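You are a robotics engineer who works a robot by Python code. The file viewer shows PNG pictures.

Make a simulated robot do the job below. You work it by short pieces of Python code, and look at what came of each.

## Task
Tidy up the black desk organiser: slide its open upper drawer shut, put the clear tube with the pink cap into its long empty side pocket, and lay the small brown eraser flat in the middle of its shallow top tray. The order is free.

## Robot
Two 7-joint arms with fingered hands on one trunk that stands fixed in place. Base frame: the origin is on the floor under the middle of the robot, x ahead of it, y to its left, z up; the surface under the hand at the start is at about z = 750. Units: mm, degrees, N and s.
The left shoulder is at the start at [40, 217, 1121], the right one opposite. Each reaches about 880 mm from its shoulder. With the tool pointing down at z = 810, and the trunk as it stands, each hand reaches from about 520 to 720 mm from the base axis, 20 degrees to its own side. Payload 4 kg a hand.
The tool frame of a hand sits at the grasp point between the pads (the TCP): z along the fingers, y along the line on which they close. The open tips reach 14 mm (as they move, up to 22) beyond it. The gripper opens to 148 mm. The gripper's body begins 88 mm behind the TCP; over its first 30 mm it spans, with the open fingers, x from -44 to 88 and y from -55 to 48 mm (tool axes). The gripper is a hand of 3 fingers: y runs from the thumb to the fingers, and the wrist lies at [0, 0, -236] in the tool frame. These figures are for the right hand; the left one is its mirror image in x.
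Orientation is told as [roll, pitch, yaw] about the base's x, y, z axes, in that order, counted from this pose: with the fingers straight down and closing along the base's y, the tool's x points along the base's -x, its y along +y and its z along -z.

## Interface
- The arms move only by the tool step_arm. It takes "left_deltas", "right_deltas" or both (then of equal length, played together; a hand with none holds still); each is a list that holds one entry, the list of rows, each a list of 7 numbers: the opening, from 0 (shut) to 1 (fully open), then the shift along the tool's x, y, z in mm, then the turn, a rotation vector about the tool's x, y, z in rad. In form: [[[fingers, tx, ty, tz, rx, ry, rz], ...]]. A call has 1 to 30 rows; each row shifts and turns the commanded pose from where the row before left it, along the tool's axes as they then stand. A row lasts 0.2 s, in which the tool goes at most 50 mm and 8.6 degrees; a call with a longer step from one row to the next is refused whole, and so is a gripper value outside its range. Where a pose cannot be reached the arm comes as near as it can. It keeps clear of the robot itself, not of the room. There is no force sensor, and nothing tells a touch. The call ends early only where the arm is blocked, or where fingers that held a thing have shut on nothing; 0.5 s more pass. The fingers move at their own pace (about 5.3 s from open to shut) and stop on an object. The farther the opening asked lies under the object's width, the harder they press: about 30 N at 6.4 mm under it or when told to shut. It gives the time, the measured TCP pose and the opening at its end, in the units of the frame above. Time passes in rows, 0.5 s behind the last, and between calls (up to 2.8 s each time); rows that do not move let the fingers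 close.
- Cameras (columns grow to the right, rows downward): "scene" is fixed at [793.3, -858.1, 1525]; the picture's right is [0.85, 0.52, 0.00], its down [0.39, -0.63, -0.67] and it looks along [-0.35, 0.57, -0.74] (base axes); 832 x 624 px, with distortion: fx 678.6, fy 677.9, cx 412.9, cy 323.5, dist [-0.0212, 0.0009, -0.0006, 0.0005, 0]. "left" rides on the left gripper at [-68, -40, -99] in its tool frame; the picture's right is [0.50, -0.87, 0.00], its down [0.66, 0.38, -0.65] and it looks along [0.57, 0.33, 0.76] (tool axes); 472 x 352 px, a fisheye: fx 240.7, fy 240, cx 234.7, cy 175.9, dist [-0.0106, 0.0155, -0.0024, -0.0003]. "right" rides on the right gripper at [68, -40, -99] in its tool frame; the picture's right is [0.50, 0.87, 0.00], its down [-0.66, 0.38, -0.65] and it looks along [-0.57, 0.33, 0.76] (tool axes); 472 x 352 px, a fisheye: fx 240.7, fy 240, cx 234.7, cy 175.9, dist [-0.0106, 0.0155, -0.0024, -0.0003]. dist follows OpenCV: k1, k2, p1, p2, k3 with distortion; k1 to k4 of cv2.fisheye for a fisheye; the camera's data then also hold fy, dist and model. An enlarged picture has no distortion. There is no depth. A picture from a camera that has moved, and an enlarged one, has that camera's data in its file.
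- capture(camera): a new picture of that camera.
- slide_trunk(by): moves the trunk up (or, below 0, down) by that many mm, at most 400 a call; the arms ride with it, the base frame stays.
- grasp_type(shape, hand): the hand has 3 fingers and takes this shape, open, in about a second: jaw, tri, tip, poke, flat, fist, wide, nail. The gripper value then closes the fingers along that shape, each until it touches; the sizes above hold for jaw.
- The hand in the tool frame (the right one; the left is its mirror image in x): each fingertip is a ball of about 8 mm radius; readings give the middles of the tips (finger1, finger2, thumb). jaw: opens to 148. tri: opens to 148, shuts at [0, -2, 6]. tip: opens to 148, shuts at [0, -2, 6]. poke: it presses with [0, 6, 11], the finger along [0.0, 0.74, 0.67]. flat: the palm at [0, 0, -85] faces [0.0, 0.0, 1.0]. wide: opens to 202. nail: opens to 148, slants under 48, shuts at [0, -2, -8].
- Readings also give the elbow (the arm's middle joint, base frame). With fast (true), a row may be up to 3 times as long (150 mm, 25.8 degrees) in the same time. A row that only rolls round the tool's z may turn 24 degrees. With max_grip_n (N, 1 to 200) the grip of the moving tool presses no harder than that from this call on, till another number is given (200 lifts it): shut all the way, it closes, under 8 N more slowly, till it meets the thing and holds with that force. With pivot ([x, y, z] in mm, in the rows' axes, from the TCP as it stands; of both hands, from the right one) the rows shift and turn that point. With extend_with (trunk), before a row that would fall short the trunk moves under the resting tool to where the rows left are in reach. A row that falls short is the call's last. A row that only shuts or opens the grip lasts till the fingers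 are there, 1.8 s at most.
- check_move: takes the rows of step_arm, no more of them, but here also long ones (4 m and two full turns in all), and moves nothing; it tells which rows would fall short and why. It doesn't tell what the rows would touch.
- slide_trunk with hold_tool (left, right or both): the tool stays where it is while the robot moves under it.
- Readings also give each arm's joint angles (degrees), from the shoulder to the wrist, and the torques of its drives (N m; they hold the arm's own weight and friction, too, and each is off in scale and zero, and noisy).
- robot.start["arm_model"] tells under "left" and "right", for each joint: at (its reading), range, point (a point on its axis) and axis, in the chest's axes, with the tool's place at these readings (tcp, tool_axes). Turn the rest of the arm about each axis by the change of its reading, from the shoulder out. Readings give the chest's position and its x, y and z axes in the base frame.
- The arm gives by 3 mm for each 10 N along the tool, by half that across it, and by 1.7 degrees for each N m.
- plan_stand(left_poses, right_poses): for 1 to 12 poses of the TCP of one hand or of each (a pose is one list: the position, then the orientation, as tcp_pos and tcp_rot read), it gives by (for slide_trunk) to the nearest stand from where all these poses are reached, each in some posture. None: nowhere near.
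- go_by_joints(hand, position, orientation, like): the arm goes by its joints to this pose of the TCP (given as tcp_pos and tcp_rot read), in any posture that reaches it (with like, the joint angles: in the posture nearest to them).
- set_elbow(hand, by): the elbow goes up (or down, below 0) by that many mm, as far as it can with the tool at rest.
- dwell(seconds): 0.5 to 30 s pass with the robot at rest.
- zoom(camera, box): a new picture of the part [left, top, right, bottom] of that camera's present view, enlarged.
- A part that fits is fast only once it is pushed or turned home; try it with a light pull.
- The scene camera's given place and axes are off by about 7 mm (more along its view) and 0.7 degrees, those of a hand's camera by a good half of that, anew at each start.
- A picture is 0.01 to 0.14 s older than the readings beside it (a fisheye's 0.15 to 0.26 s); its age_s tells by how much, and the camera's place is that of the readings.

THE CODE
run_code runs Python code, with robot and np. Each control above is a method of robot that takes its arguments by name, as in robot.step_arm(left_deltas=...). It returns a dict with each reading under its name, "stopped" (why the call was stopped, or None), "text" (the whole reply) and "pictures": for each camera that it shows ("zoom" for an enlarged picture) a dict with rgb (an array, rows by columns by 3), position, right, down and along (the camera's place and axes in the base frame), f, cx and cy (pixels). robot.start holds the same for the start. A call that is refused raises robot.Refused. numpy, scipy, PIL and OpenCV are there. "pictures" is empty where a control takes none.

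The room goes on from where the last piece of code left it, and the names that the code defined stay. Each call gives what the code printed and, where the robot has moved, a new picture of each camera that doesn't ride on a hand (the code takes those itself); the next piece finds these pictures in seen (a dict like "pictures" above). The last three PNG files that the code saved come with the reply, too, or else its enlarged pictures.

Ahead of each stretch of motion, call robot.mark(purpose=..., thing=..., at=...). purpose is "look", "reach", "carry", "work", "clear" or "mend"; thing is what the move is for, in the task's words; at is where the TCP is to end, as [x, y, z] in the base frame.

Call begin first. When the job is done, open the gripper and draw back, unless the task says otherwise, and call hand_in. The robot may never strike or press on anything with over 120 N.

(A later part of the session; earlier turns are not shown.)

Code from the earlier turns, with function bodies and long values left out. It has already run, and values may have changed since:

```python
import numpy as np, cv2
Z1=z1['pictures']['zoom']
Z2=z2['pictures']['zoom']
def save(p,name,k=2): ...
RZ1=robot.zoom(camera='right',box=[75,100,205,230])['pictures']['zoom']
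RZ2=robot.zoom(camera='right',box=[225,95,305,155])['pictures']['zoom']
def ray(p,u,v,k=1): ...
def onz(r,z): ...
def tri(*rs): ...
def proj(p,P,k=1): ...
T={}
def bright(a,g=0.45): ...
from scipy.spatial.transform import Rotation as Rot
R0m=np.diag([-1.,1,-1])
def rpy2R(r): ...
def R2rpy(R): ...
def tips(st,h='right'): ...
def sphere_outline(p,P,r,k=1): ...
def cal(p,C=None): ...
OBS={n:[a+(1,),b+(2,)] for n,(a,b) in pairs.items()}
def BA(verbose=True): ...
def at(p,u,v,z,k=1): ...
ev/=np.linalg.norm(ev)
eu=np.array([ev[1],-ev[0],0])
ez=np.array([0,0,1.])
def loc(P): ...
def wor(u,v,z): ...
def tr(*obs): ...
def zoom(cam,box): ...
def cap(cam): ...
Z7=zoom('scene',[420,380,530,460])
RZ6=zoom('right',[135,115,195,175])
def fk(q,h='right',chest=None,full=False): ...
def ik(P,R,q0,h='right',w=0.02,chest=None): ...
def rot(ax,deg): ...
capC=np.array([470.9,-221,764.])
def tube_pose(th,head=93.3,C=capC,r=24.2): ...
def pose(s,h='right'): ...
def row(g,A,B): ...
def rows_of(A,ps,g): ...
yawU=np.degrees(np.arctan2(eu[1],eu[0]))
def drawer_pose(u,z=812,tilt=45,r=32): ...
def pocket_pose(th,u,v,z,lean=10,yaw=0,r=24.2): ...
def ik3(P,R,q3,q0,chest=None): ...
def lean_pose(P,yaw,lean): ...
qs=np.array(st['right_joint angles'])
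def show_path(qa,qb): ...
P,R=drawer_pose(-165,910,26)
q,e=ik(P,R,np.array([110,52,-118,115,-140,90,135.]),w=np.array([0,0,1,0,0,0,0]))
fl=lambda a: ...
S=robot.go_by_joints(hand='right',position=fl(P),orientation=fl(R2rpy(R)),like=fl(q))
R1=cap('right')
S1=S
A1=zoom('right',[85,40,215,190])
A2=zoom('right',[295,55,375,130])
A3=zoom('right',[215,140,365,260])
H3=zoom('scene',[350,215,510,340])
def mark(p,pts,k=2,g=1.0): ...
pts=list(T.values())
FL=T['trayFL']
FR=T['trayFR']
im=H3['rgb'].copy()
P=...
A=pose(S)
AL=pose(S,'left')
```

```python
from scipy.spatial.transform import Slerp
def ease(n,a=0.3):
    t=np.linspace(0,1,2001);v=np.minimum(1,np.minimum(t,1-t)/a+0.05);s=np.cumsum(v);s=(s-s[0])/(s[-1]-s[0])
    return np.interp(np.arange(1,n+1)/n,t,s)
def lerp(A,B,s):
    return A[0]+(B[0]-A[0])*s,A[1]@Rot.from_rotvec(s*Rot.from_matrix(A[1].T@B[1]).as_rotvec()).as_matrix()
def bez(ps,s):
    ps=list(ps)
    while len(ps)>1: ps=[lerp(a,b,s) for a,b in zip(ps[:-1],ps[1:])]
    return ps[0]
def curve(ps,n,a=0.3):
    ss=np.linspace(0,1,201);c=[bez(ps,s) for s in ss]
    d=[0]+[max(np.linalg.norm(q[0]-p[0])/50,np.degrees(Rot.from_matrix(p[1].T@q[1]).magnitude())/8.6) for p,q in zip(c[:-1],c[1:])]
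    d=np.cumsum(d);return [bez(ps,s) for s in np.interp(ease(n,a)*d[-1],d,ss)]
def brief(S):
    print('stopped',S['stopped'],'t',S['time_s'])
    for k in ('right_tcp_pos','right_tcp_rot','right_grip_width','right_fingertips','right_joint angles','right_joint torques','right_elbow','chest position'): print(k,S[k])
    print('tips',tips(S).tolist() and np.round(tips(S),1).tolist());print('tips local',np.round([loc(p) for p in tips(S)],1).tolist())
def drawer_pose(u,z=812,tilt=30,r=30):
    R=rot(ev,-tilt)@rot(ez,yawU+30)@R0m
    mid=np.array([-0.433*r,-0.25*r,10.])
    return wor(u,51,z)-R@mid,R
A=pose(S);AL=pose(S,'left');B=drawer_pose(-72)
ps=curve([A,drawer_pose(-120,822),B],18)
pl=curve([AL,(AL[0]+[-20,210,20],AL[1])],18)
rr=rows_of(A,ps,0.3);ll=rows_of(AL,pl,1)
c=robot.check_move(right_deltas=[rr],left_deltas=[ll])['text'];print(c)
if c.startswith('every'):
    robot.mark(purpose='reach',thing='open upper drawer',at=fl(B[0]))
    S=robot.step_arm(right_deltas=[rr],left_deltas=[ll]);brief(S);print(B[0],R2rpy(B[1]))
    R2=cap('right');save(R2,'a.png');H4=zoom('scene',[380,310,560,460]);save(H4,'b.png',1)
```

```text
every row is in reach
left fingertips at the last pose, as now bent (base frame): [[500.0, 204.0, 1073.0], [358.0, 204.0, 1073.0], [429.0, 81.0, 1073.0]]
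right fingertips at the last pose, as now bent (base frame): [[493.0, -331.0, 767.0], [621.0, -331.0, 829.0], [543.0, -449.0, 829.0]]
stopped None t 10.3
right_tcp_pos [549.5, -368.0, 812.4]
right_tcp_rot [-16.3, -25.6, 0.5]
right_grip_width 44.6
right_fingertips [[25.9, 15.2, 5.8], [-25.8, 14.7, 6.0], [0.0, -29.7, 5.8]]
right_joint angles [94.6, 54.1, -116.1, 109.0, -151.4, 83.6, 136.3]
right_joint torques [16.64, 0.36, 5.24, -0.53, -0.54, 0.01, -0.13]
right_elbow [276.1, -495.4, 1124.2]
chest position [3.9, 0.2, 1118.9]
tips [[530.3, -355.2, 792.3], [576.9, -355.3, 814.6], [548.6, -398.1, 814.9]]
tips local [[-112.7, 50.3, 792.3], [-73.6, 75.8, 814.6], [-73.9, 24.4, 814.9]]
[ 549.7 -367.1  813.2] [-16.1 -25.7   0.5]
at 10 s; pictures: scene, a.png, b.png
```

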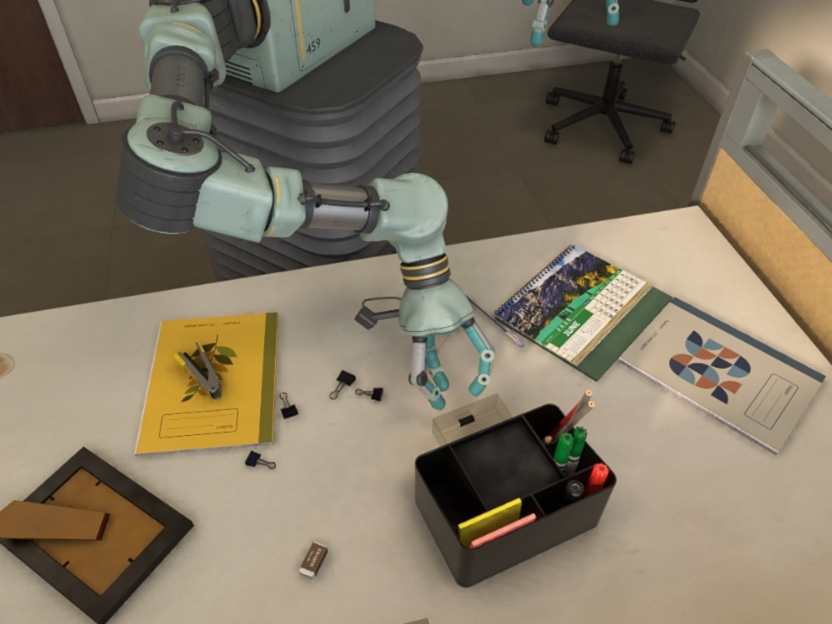

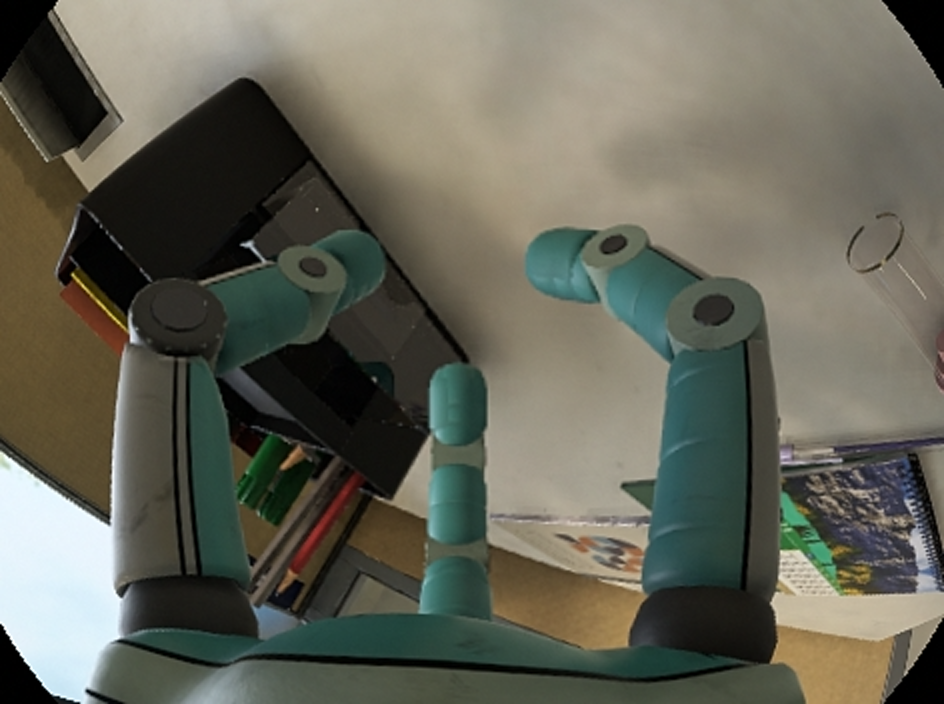

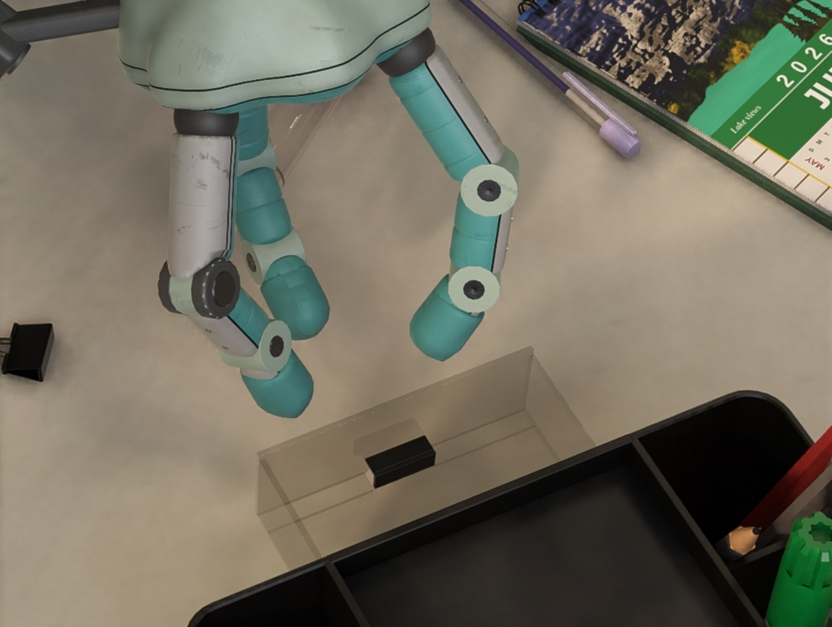

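```python
S2=S
Pt,Rt=pose(S)
def totool(P,S): 
    Pt,Rt=pose(S);return Rt.T@(P-Pt)
def inplane(p,u,v,k,S,ang,off):
    o,d=ray(cal(p),u,v,k);Pt,Rt=pose(S);o=Rt.T@(o-Pt);d=Rt.T@d
    e=np.array([np.cos(np.radians(ang)),np.sin(np.radians(ang)),0]);n=np.array([-e[1],e[0],0]);off=off*np.sign(o@n)
    X=o+d*(off-o@n)/(d@n);return np.array([X@e,X[2]])
print('scene f2: mid',inplane(H4,489,190,1,S,150,10),'dist',inplane(H4,474,289,1,S,150,9.5),'tipc',inplane(H4,438,332,1,S,150,0),'base',inplane(H4,402,45,1,S,150,0))
print('hand f1: mid',inplane(R2,713,310,2,S,30,10),'dist',inplane(R2,612,244,2,S,30,9.5))
print('hand th: mid',inplane(R2,178,312,2,S,-90,12),'dist',inplane(R2,312,267,2,S,-90,9.5))
print('open f2: mid',inplane(H3,587,171,1,S1,150,10),'dist',inplane(H3,654,284,1,S1,150,9.5))
im=H4['rgb'].copy()
for P in tips(S): cv2.polylines(im,[np.round(sphere_outline(cal(H4),P,8)).astype(np.int32)],True,(255,0,0),1)
save(im[150:480,130:560],'a.png',2)
B1=zoom('right',[150,90,340,230]);im=cv2.resize(bright(B1,0.7),None,fx=2,fy=2,interpolation=cv2.INTER_CUBIC)
for P in tips(S): cv2.polylines(im,[np.round(sphere_outline(cal(B1),P,8,2)).astype(np.int32)],True,(255,0,0),1)
save(im,'b.png',1)
B2=zoom('right',[90,60,250,240]);B3=zoom('right',[410,95,472,160])
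save(mark(B2,list(T.values()),g=0.55),'c.png',1)
```

```text
scene f2: mid [ 56.6 -43.9] dist [ 46.3 -12. ] tipc [31.5  5.4] base [ 38.1 -90.3]
hand f1: mid [ 54.3 -43.3] dist [ 44.  -12.1]
hand th: mid [ 55.9 -46.5] dist [ 39.2 -17.2]
open f2: mid [ 66.2 -48.1] dist [ 77.8 -16.5]
at 10 s; pictures: a.png, b.png, c.png
```

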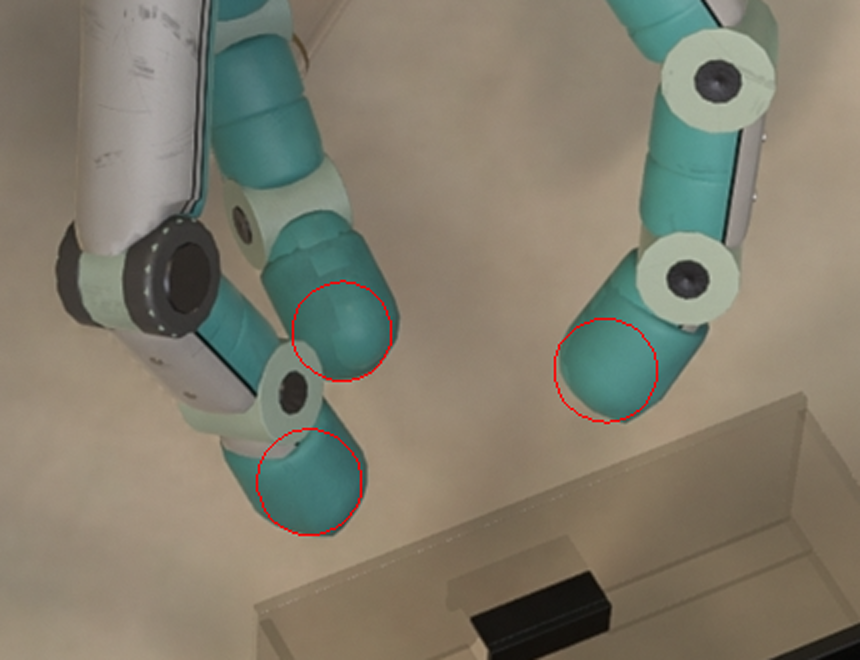

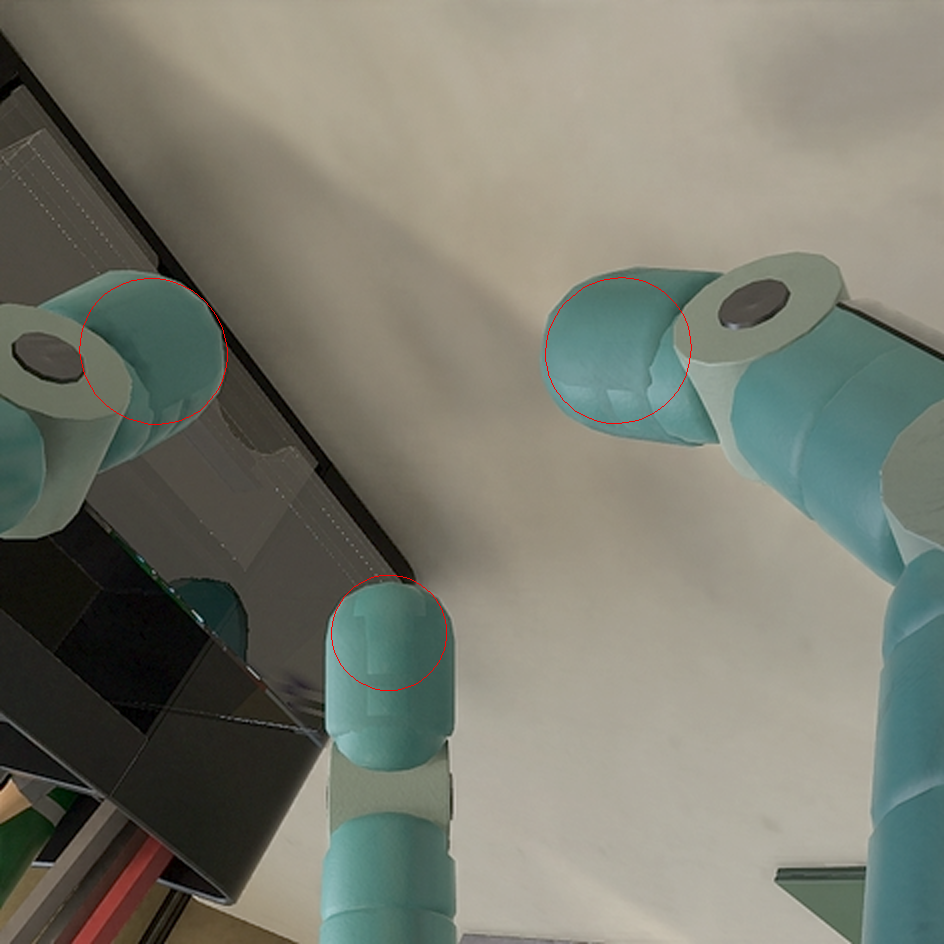

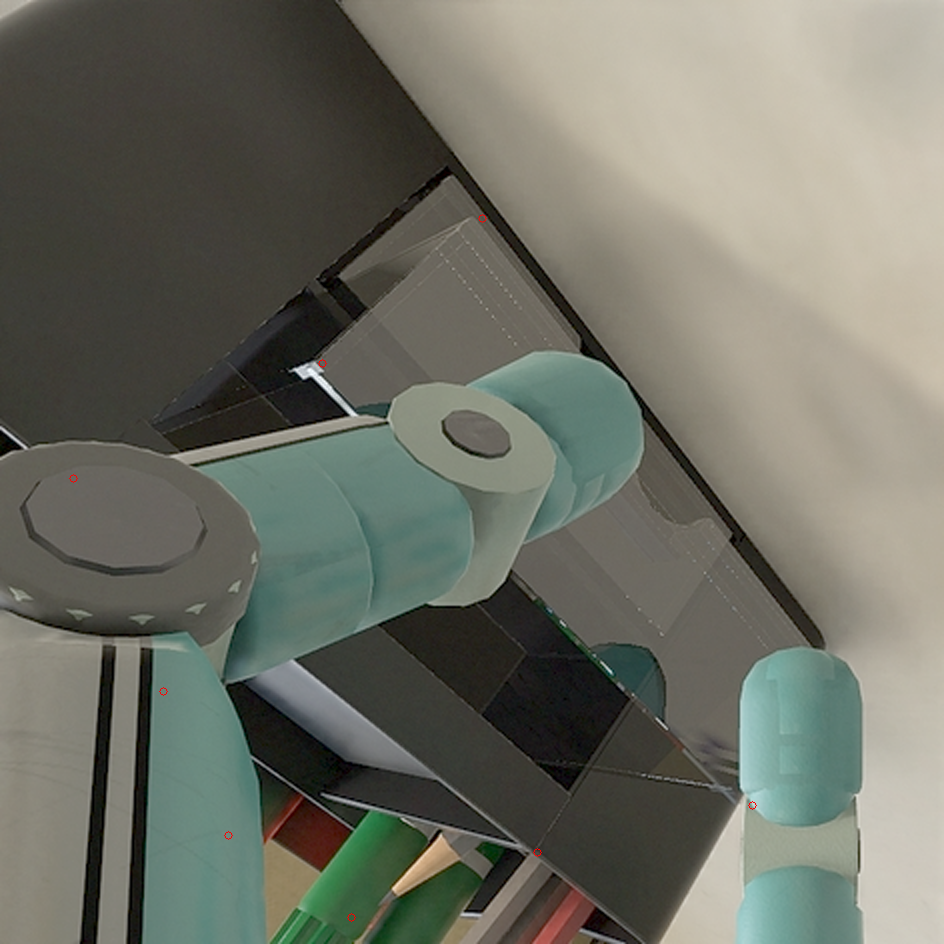

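```python
def drawer_pose(u,z=811,tilt=37,r=30):
    R=rot(ev,-tilt)@rot(ez,yawU+29.7)@R0m
    mid=np.array([-0.433*r,-0.25*r,6.])
    return wor(u,51,z)-R@mid,R
A=pose(S)
ps=[lerp(A,drawer_pose(-63),s) for s in (0.25,0.65,1)]+[drawer_pose(u) for u in (-57,-50,-42,-34,-27,-21,-16.5,-13.3,-11.3,-10.3)]
rr=rows_of(A,ps,0.3)
c=robot.check_move(right_deltas=[rr])['text'];print(c)
if c.startswith('every'):
    robot.mark(purpose='work',thing='open upper drawer',at=fl(ps[-1][0]))
    S=robot.step_arm(right_deltas=[rr]);brief(S)
    C1=zoom('right',[90,0,330,260]);save(bright(C1,0.55),'a.png');H5=zoom('scene',[400,370,640,600]);save(mark(H5,[T[n] for n in ('trayFL','trayFR','div','blackpen','red')],k=1,g=0.7),'b.png',1)
```

```text
every row is in reach
right fingertips at the last pose, as now bent (base frame): [[587.0, -392.0, 785.0], [631.0, -390.0, 812.0], [602.0, -433.0, 812.0]]
stopped None t 13.4
right_tcp_pos [603.2, -402.2, 808.6]
right_tcp_rot [-20.5, -31.4, 2.4]
right_grip_width 44.6
right_fingertips [[25.9, 15.2, 5.8], [-25.8, 14.7, 6.0], [0.0, -29.7, 5.8]]
right_joint angles [91.6, 52.3, -115.6, 98.8, -155.3, 76.6, 136.4]
right_joint torques [17.2, 1.07, 5.17, -0.94, -0.72, -0.04, -0.12]
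right_elbow [284.5, -489.3, 1115.1]
chest position [4.6, 0.1, 1120.8]
tips [[586.2, -390.7, 785.9], [630.3, -389.4, 812.9], [601.9, -432.1, 812.8]]
tips local [[-46.5, 51.3, 785.9], [-10.3, 76.5, 812.9], [-10.7, 25.2, 812.8]]
at 13 s; pictures: scene, a.png, b.png
```

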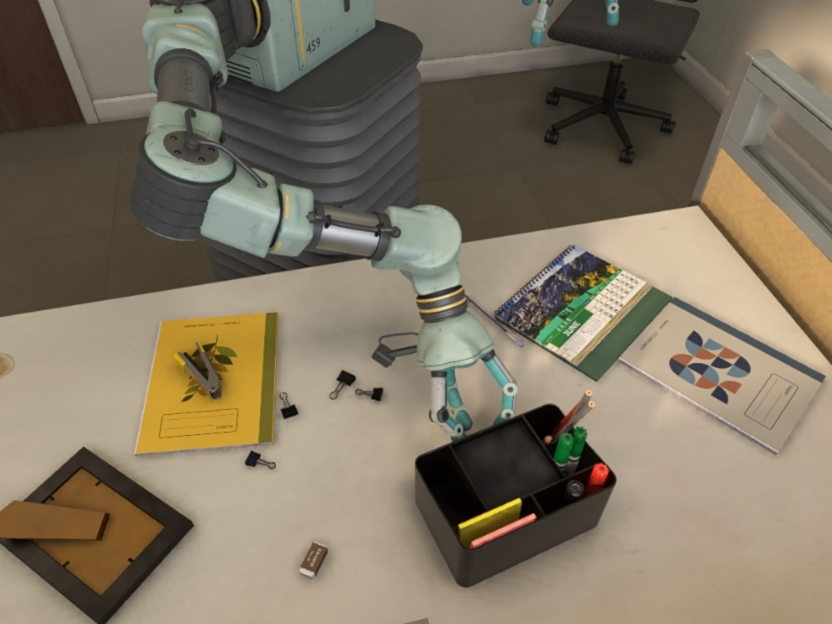

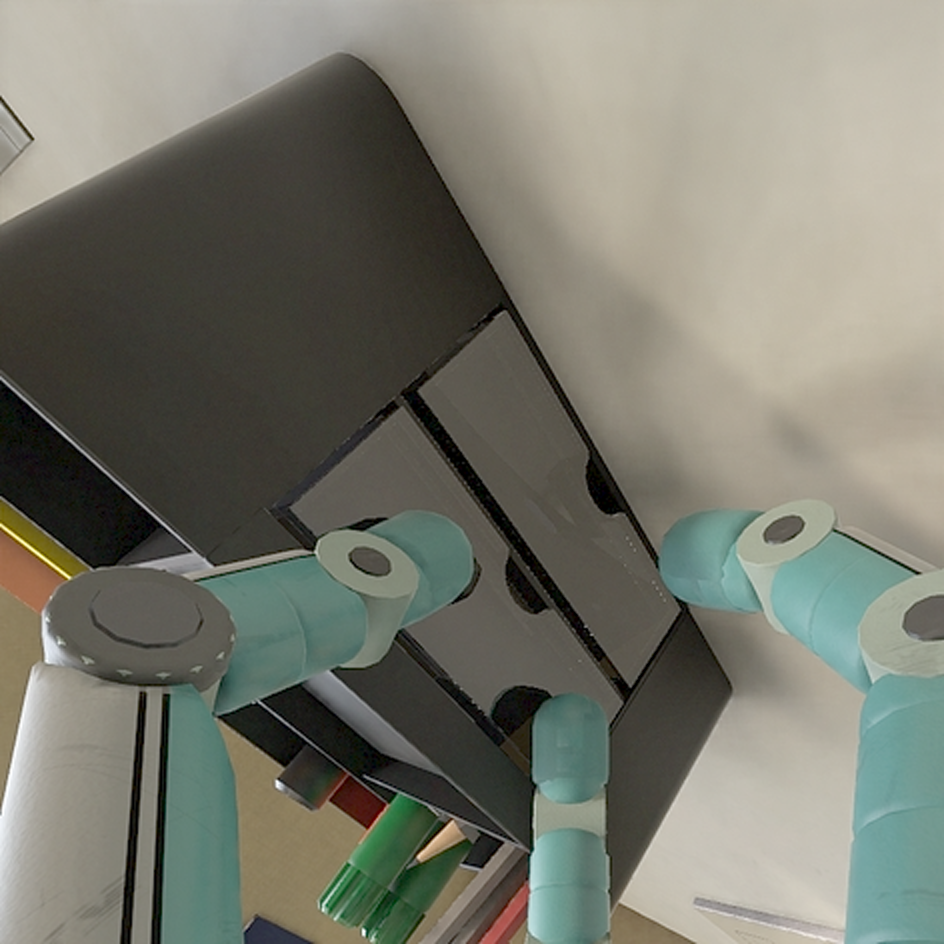

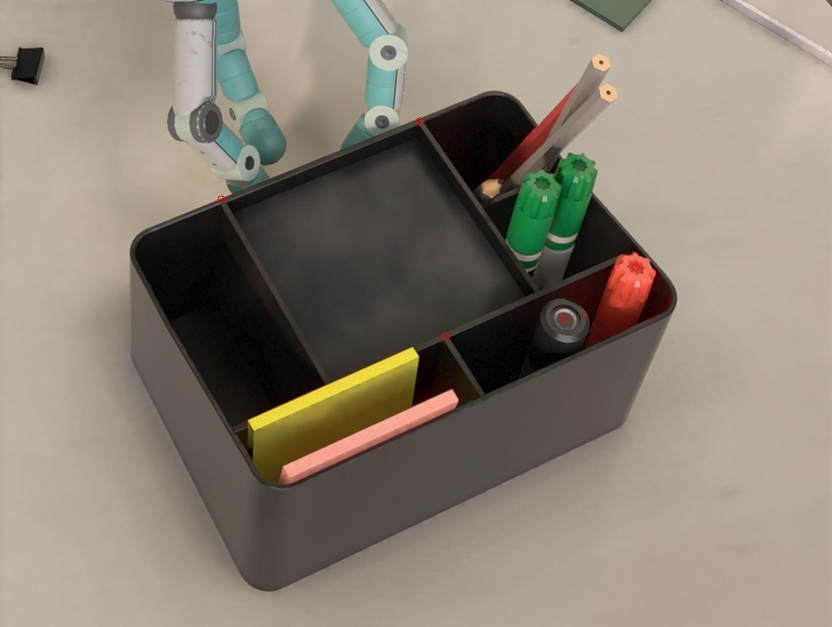

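```python
S3=S
R3=cap('right')
def box_at(p,P,h):
    u,v=proj(cal(p),P)[0];W,Hh=p['rgb'].shape[1],p['rgb'].shape[0]
    return [max(0,u-h),max(0,v-h),min(W,u+h),min(Hh,v+h)]
C2=zoom('right',box_at(R3,wor(-2,4,795),42));C3=zoom('right',box_at(R3,wor(-2,98,785),28))
save(bright(C2,0.6),'a.png');save(bright(C3,0.6),'b.png')
g=lambda p:cv2.cvtColor(p['rgb'],cv2.COLOR_RGB2GRAY).astype(np.float32)
print(cv2.phaseCorrelate(g(Z1)[230:620,100:720],g(H5)[230:620,100:720]))
```

```text
((0.5016339847620657, 0.015839856539230368), 0.982738232421875)
at 13 s; pictures: a.png, b.png
```

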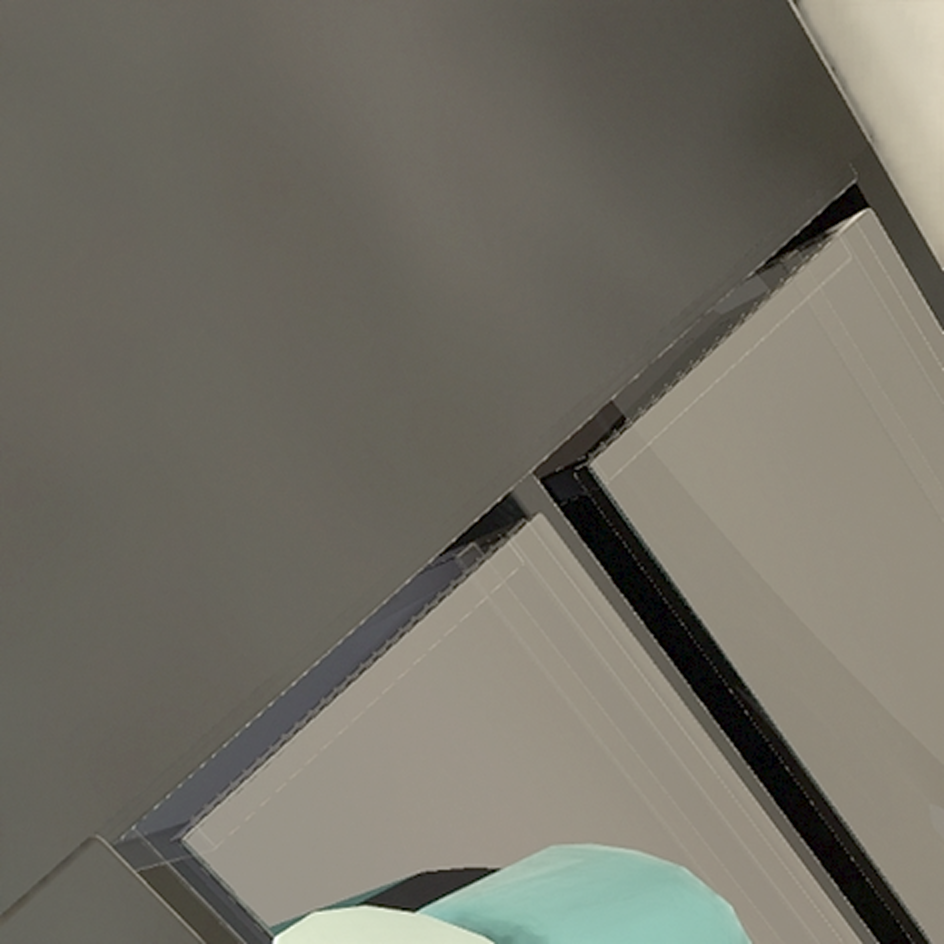

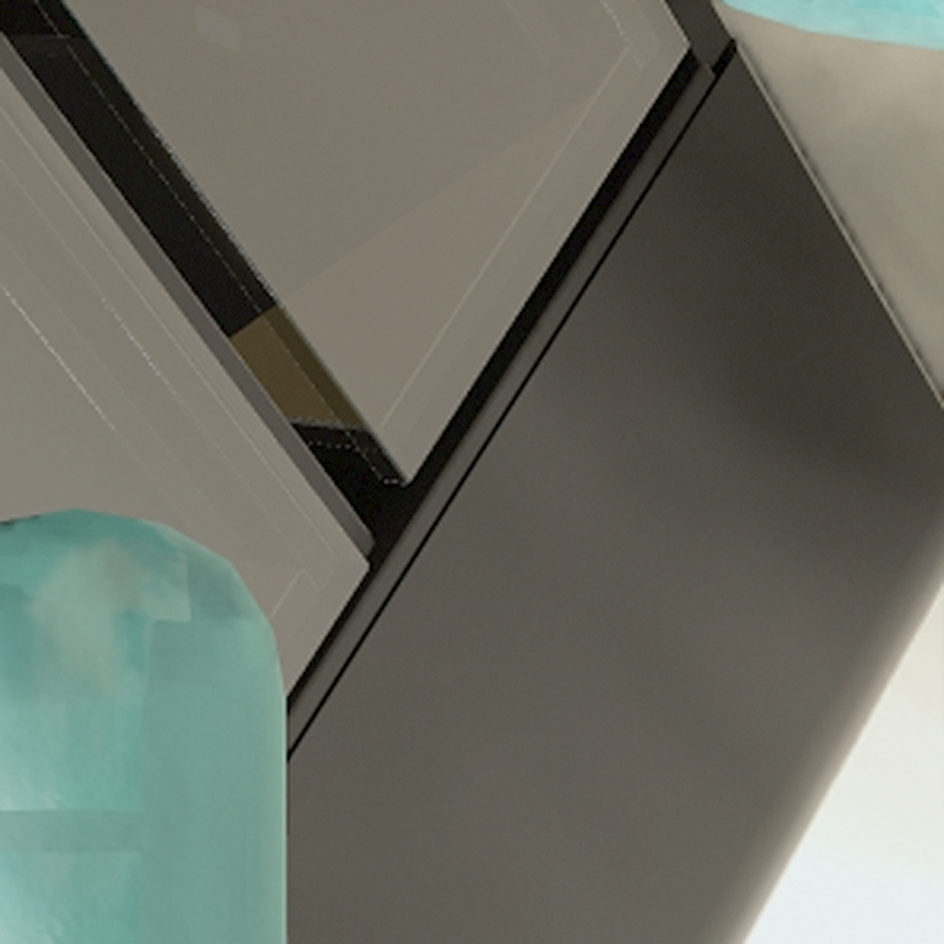

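```python
for n,a in {'c1':(RZ2,465,452,2),'c2':(RZ2,407,565,2),'t1':(RZ2,516,477,2),'t2':(RZ2,460,590,2),'sc1':(Z2,377,250,1),'sc2':(Z2,470,290,1),'st1':(Z2,397,216,1),'st2':(Z2,486,258,1)}.items():
    T['tube_'+n]=at(a[0],a[1],a[2],762.3,a[3])
capC=np.mean([T['tube_'+n] for n in ('c1','c2','t1','t2','sc1','sc2','st1','st2')],0)
d=capC-T['tubebottom'];head=np.degrees(np.arctan2(d[1],d[0]));print(capC,head,np.linalg.norm(d))
def tube_pose(th,C,r=24.2):
    R=rot(ez,head-90)@rot([1,0,0],-th)@R0m
    return C-R@np.array([0,r/2,6.]),R
TH=57
A=pose(S);B=tube_pose(TH,capC+[0,4,36])
m1=(A[0]-70*eu+[0,0,35],lerp(A,B,0.15)[1]);m2=(B[0]+[10,-15,50],lerp(A,B,0.9)[1])
ps=curve([A,m1,m2,B],14)
rr=rows_of(A,ps,0.3)
c=robot.check_move(right_deltas=[rows_of(A,ps+[tube_pose(TH,capC)],0.3)])['text'];print(c)
print(max(np.linalg.norm(r[1:4]) for r in rr),max(np.degrees(np.linalg.norm(r[4:])) for r in rr))
if c.startswith('every'):
    robot.mark(purpose='reach',thing='clear tube with the pink cap',at=fl(tube_pose(TH,capC)[0]))
    S=robot.step_arm(right_deltas=[rr]);brief(S);print(B[0],R2rpy(B[1]))
    R4=cap('right');save(R4,'a.png');H6=zoom('scene',[390,250,540,370]);save(H6,'b.png',1)
```

```text
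[ 470.3 -219.2  762.3] 93.2159341674854 67.84756282257236
every row is in reach
right fingertips at the last pose, as now bent (base frame): [[445.0, -219.0, 759.0], [497.0, -217.0, 759.0], [472.0, -243.0, 797.0]]
25.58673852895003 4.875185668829886
stopped None t 17.5
right_tcp_pos [471.8, -216.2, 813.6]
right_tcp_rot [-57.0, -0.1, 3.3]
right_grip_width 44.6
right_fingertips [[25.9, 15.2, 5.8], [-25.8, 14.7, 6.0], [0.0, -29.7, 5.8]]
right_joint angles [95.1, 4.0, -133.6, 92.4, -139.9, 129.8, 126.8]
right_joint torques [20.64, 0.97, 3.03, -0.39, -0.19, 0.31, -0.13]
right_elbow [405.7, -219.7, 1132.5]
chest position [6.0, 0.6, 1118.4]
tips [[445.8, -214.3, 797.6], [497.4, -211.7, 798.0], [473.0, -237.2, 835.3]]
tips local [[-260.6, 121.9, 797.6], [-218.8, 152.4, 798.0], [-225.3, 117.7, 835.3]]
[ 470.4 -216.7  811.7] [-57.    0.    3.2]
at 18 s; pictures: scene, a.png, b.png
```

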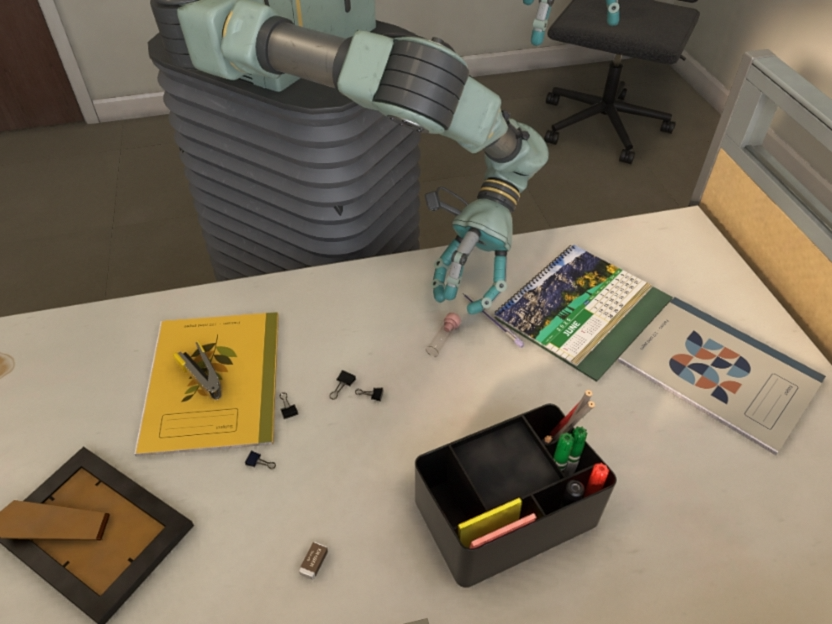

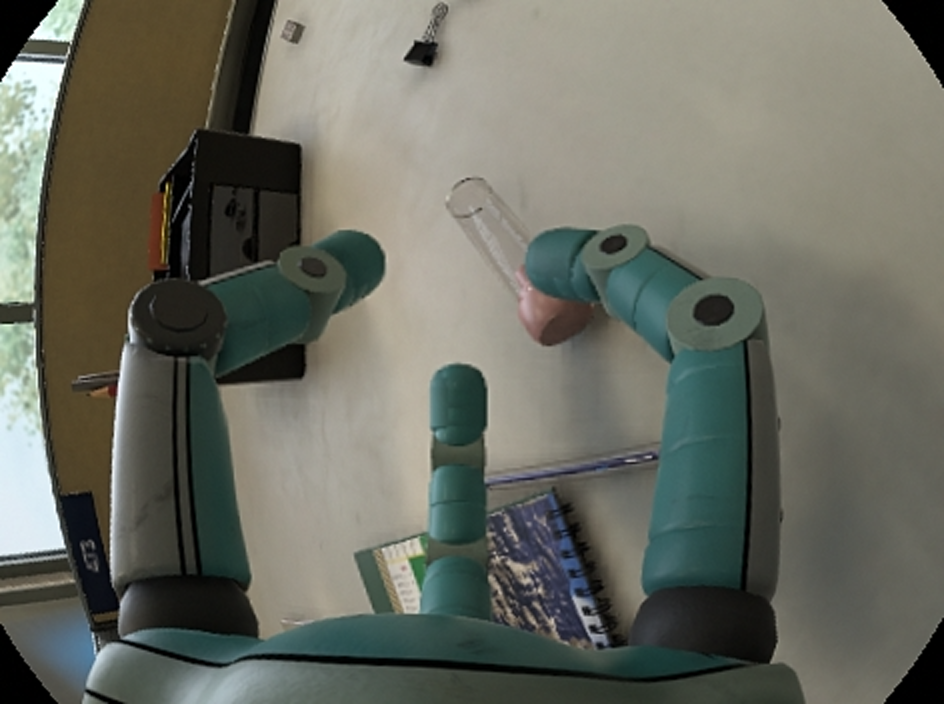

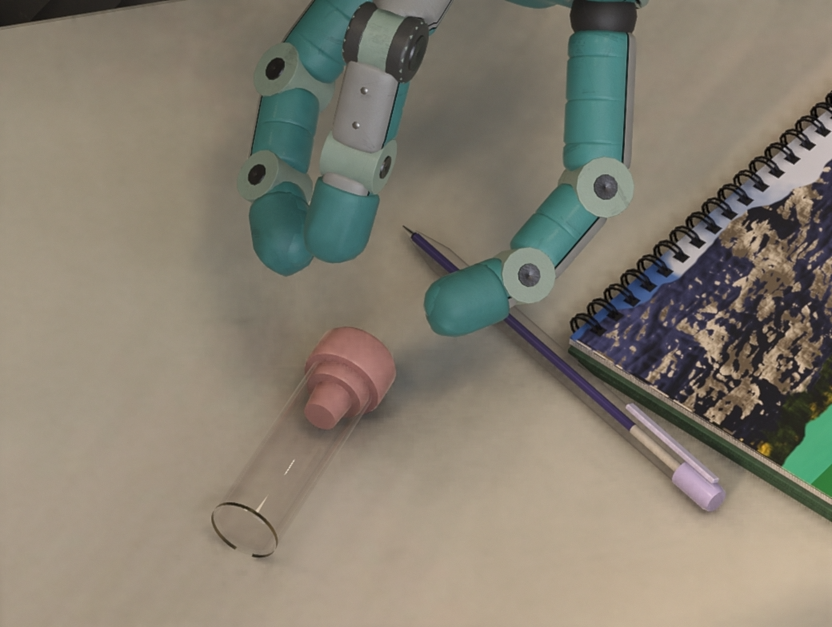

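```python
S4=S
D1=zoom('right',[205,80,315,200])
def circ(C,ax,r,n=60):
    ax=ax/np.linalg.norm(ax);a=np.cross(ax,[0.1,0.3,1]);a/=np.linalg.norm(a);b=np.cross(ax,a);t=np.linspace(0,2*np.pi,n)
    return C+r*(np.outer(np.cos(t),a)+np.outer(np.sin(t),b))
def overlay(p,curves,S=None,k=2,g=1.0):
    im=cv2.resize(bright(p,g),None,fx=k,fy=k,interpolation=cv2.INTER_CUBIC);q=cal(p)
    for c in curves: cv2.polylines(im,[np.round(proj(q,np.array(c),k)).astype(np.int32)],False,(0,0,255),1)
    if S is not None:
        for P in tips(S): cv2.polylines(im,[np.round(sphere_outline(q,P,8,k)).astype(np.int32)],True,(255,0,0),1)
    return im
def tube_curves(C,Bm):
    ax=(C-Bm)/np.linalg.norm(C-Bm)
    return [circ(C+6*ax,ax,13),circ(C-6*ax,ax,13),circ(Bm,ax,10.7)]
save(overlay(D1,tube_curves(capC,T['tubebottom']),S),'a.png',1)
save(overlay(H6,tube_curves(capC,T['tubebottom']),S)[300:1200,350:1250],'b.png',1)
```

```text
at 18 s; pictures: a.png, b.png
```

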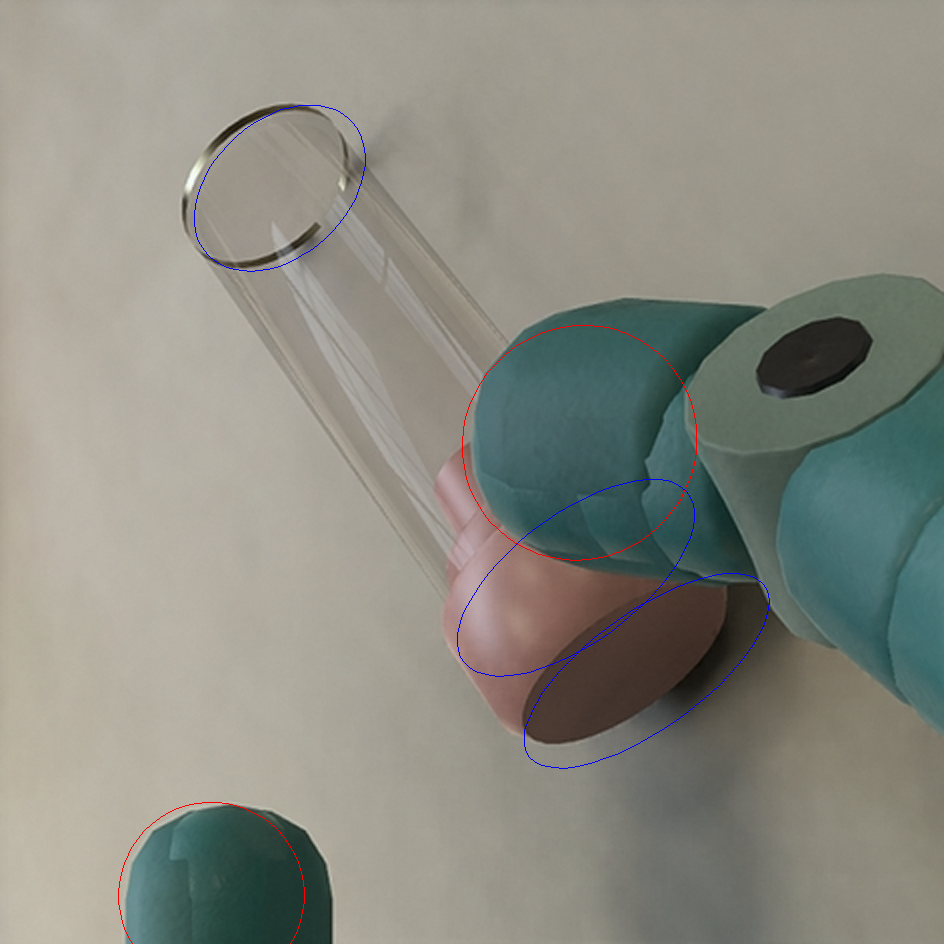

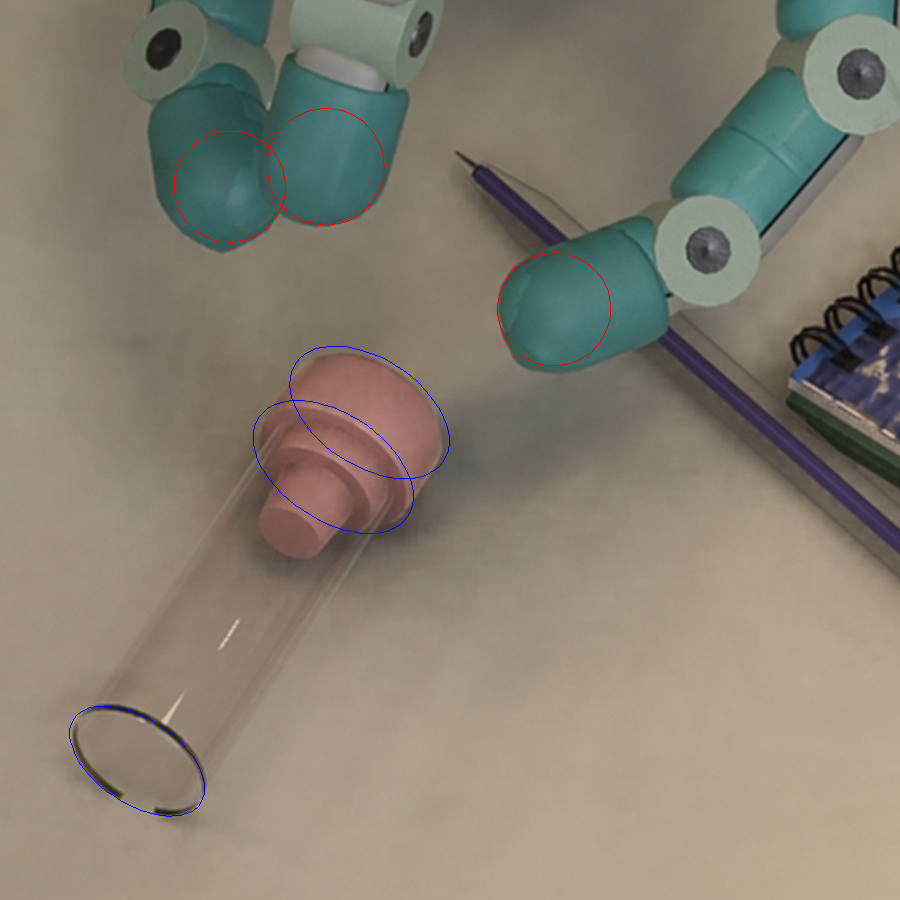

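```python
for du in (0,-14):
    top,e=tr((D1,624+du,663,2),(H6,368+350,413+300,2));bot,e2=tr((D1,266+du,185,2),(H6,138+350,760+300,2))
    print(top,e,bot,e2,np.linalg.norm(top-bot))
print(tr((D1,590,440,2),(H6,225+350,190+300,2)),tips(S)[0]);print(tr((D1,228,898,2),(H6,556+350,313+300,2)),tips(S)[1])
```

```text
[ 470.4 -214.8  764.1] [0.2 0.2] [ 474.5 -287.8  761.4] [0.2 0.2] 73.11129388831411
[ 471.  -215.5  765. ] [0. 0.] [ 475.2 -288.6  762.6] [0. 0.] 73.2158613910395
(array([ 445.2, -214.4,  796.7]), array([0.1, 0.1])) [ 445.8 -214.3  797.6]
(array([ 497.4, -211.1,  796.5]), array([0.1, 0.1])) [ 497.4 -211.7  798. ]
at 18 s; pictures: none, as the robot has not moved
```

```python
capC=np.array([471.0,-221.0,764.4])
A=pose(S);B=tube_pose(TH,capC,23.7)
ps=[lerp(A,B,s) for s in (0.15,0.42,0.7,0.9,1)]
rr=rows_of(A,ps,0.3)+[[0.3,0,0,0,0,0,0],[0.19,0,0,0,0,0,0],[0.19,0,0,0,0,0,0]]
robot.mark(purpose='reach',thing='clear tube with the pink cap',at=fl(B[0]))
S=robot.step_arm(right_deltas=[rr],max_grip_n=15);brief(S);print(B[0]);print(S['text'][:200])
D2=zoom('right',[130,40,320,220]);save(D2,'a.png');H7=zoom('scene',[390,270,520,370]);save(H7,'b.png',1)
```

```text
stopped None t 20.7
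right_tcp_pos [470.3, -222.1, 775.6]
right_tcp_rot [-57.0, -0.1, 3.3]
right_grip_width 29.3
right_fingertips [[17.9, 5.2, 4.1], [-18.5, 7.0, 3.6], [0.0, -15.1, 3.0]]
right_joint angles [90.3, 3.9, -134.7, 89.1, -141.8, 127.5, 128.4]
right_joint torques [20.14, 0.6, 2.93, -1.23, -0.09, 0.42, -0.1]
right_elbow [404.6, -220.5, 1099.3]
chest position [6.0, 0.6, 1118.4]
tips [[452.5, -223.7, 769.0], [488.7, -220.2, 767.8], [470.9, -232.8, 786.6]]
tips local [[-249.8, 117.7, 769.0], [-221.4, 140.5, 767.8], [-229.4, 120.2, 786.6]]
[ 471.1 -222.4  777.6]
time_s: 20.7
left_tcp_pos: [428.8, 164.5, 1077.8]
left_tcp_rot: [0.0, 0.3, 0.2]
left_grip_width: 147.9
left_shape: jaw
left_fingertips: [[-72.2, 41.4, 5.8], [71.3, 41.0, 5.3], [0.3, -81.5, 6.1]]
left_
at 21 s; pictures: scene, a.png, b.png
```

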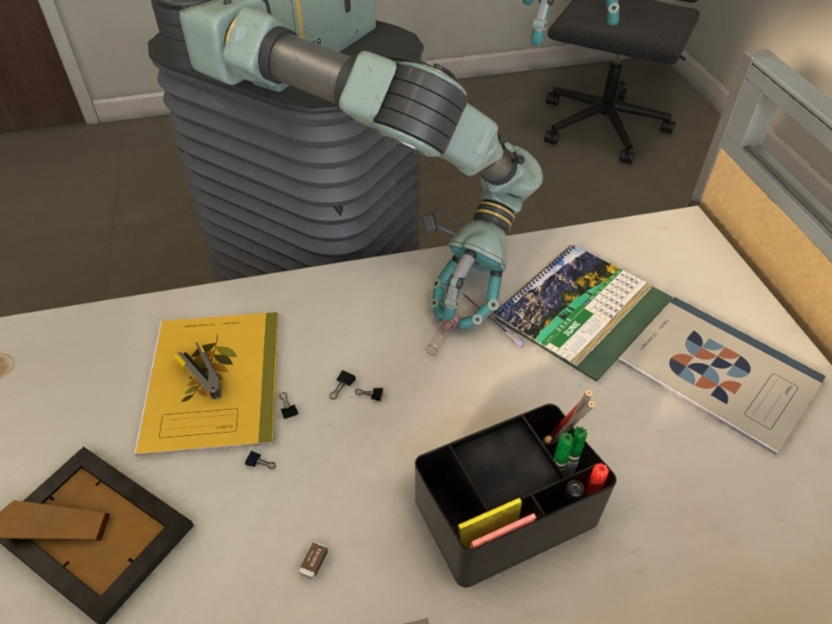

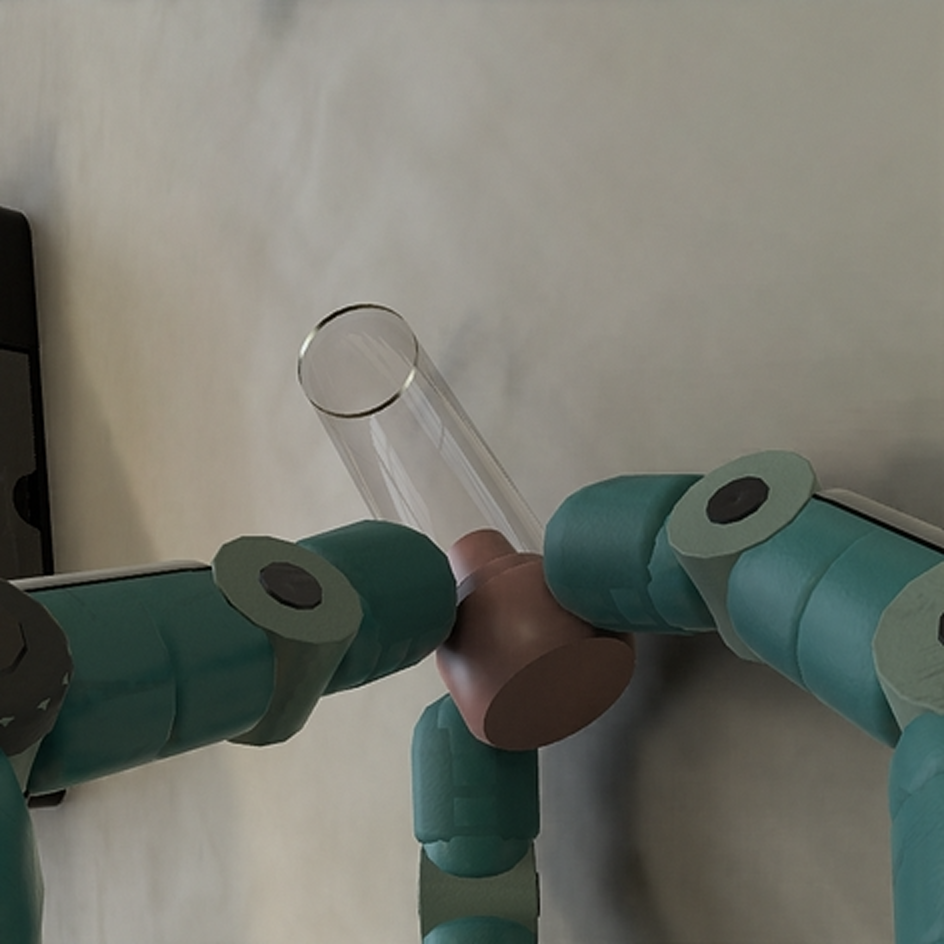

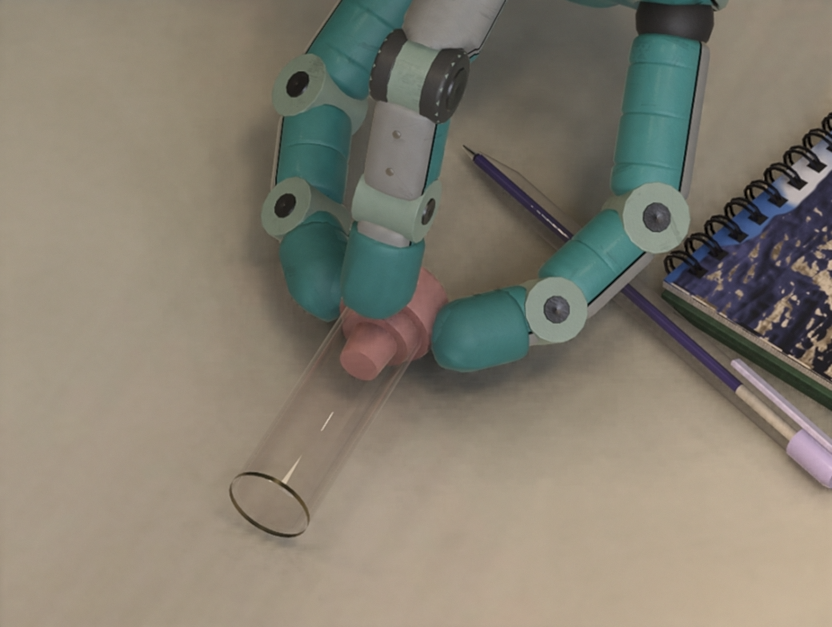

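```python
S5=S
bot,e=tr((D2,358,360,2),(H7,270,504,1));print(bot,e,totool(bot,S))
plug,e=tr((D2,480,552,2),(H7,359,362,1));print(plug,e,totool(plug,S))
ax=(plug-bot)/np.linalg.norm(plug-bot);top0=bot+73.2*ax
o,d=ray(cal(D2),559,694,2);top=o+d*((top0-o)@d);print(top0,top,totool(top,S))
ax=(top-bot)/np.linalg.norm(top-bot);C=top-6*ax
axt=pose(S)[1].T@ax;print(np.round(axt,3).tolist(),np.degrees(np.arctan2(axt[1],-axt[2])),np.degrees(np.arcsin(axt[0])))
for P in tips(S): print('axial from top',round((top-P)@ax,1),'radial',round(np.linalg.norm(np.cross(P-top,ax)),1))
save(overlay(D2,tube_curves(C,bot),S),'a.png',1);save(overlay(H7,tube_curves(C,bot),S)[300:1200,350:1250],'b.png',1)
```

```text
[ 473.7 -288.8  764.1] [0.9 0.9] [  0.5 -26.7  62.2]
[ 470.2 -241.4  766.9] [1. 1.] [ 1.2 -3.2 20.9]
[ 468.4 -215.9  768.4] [ 468.6 -216.1  768.7] [ 1.3  9.1 -1.4]
[0.012, 0.491, -0.871] 29.381957045218247 0.6591856288958106
axial from top 6.5 radial 16.7
axial from top 5.6 radial 19.8
axial from top 15.7 radial 19.0
at 21 s; pictures: a.png, b.png
```

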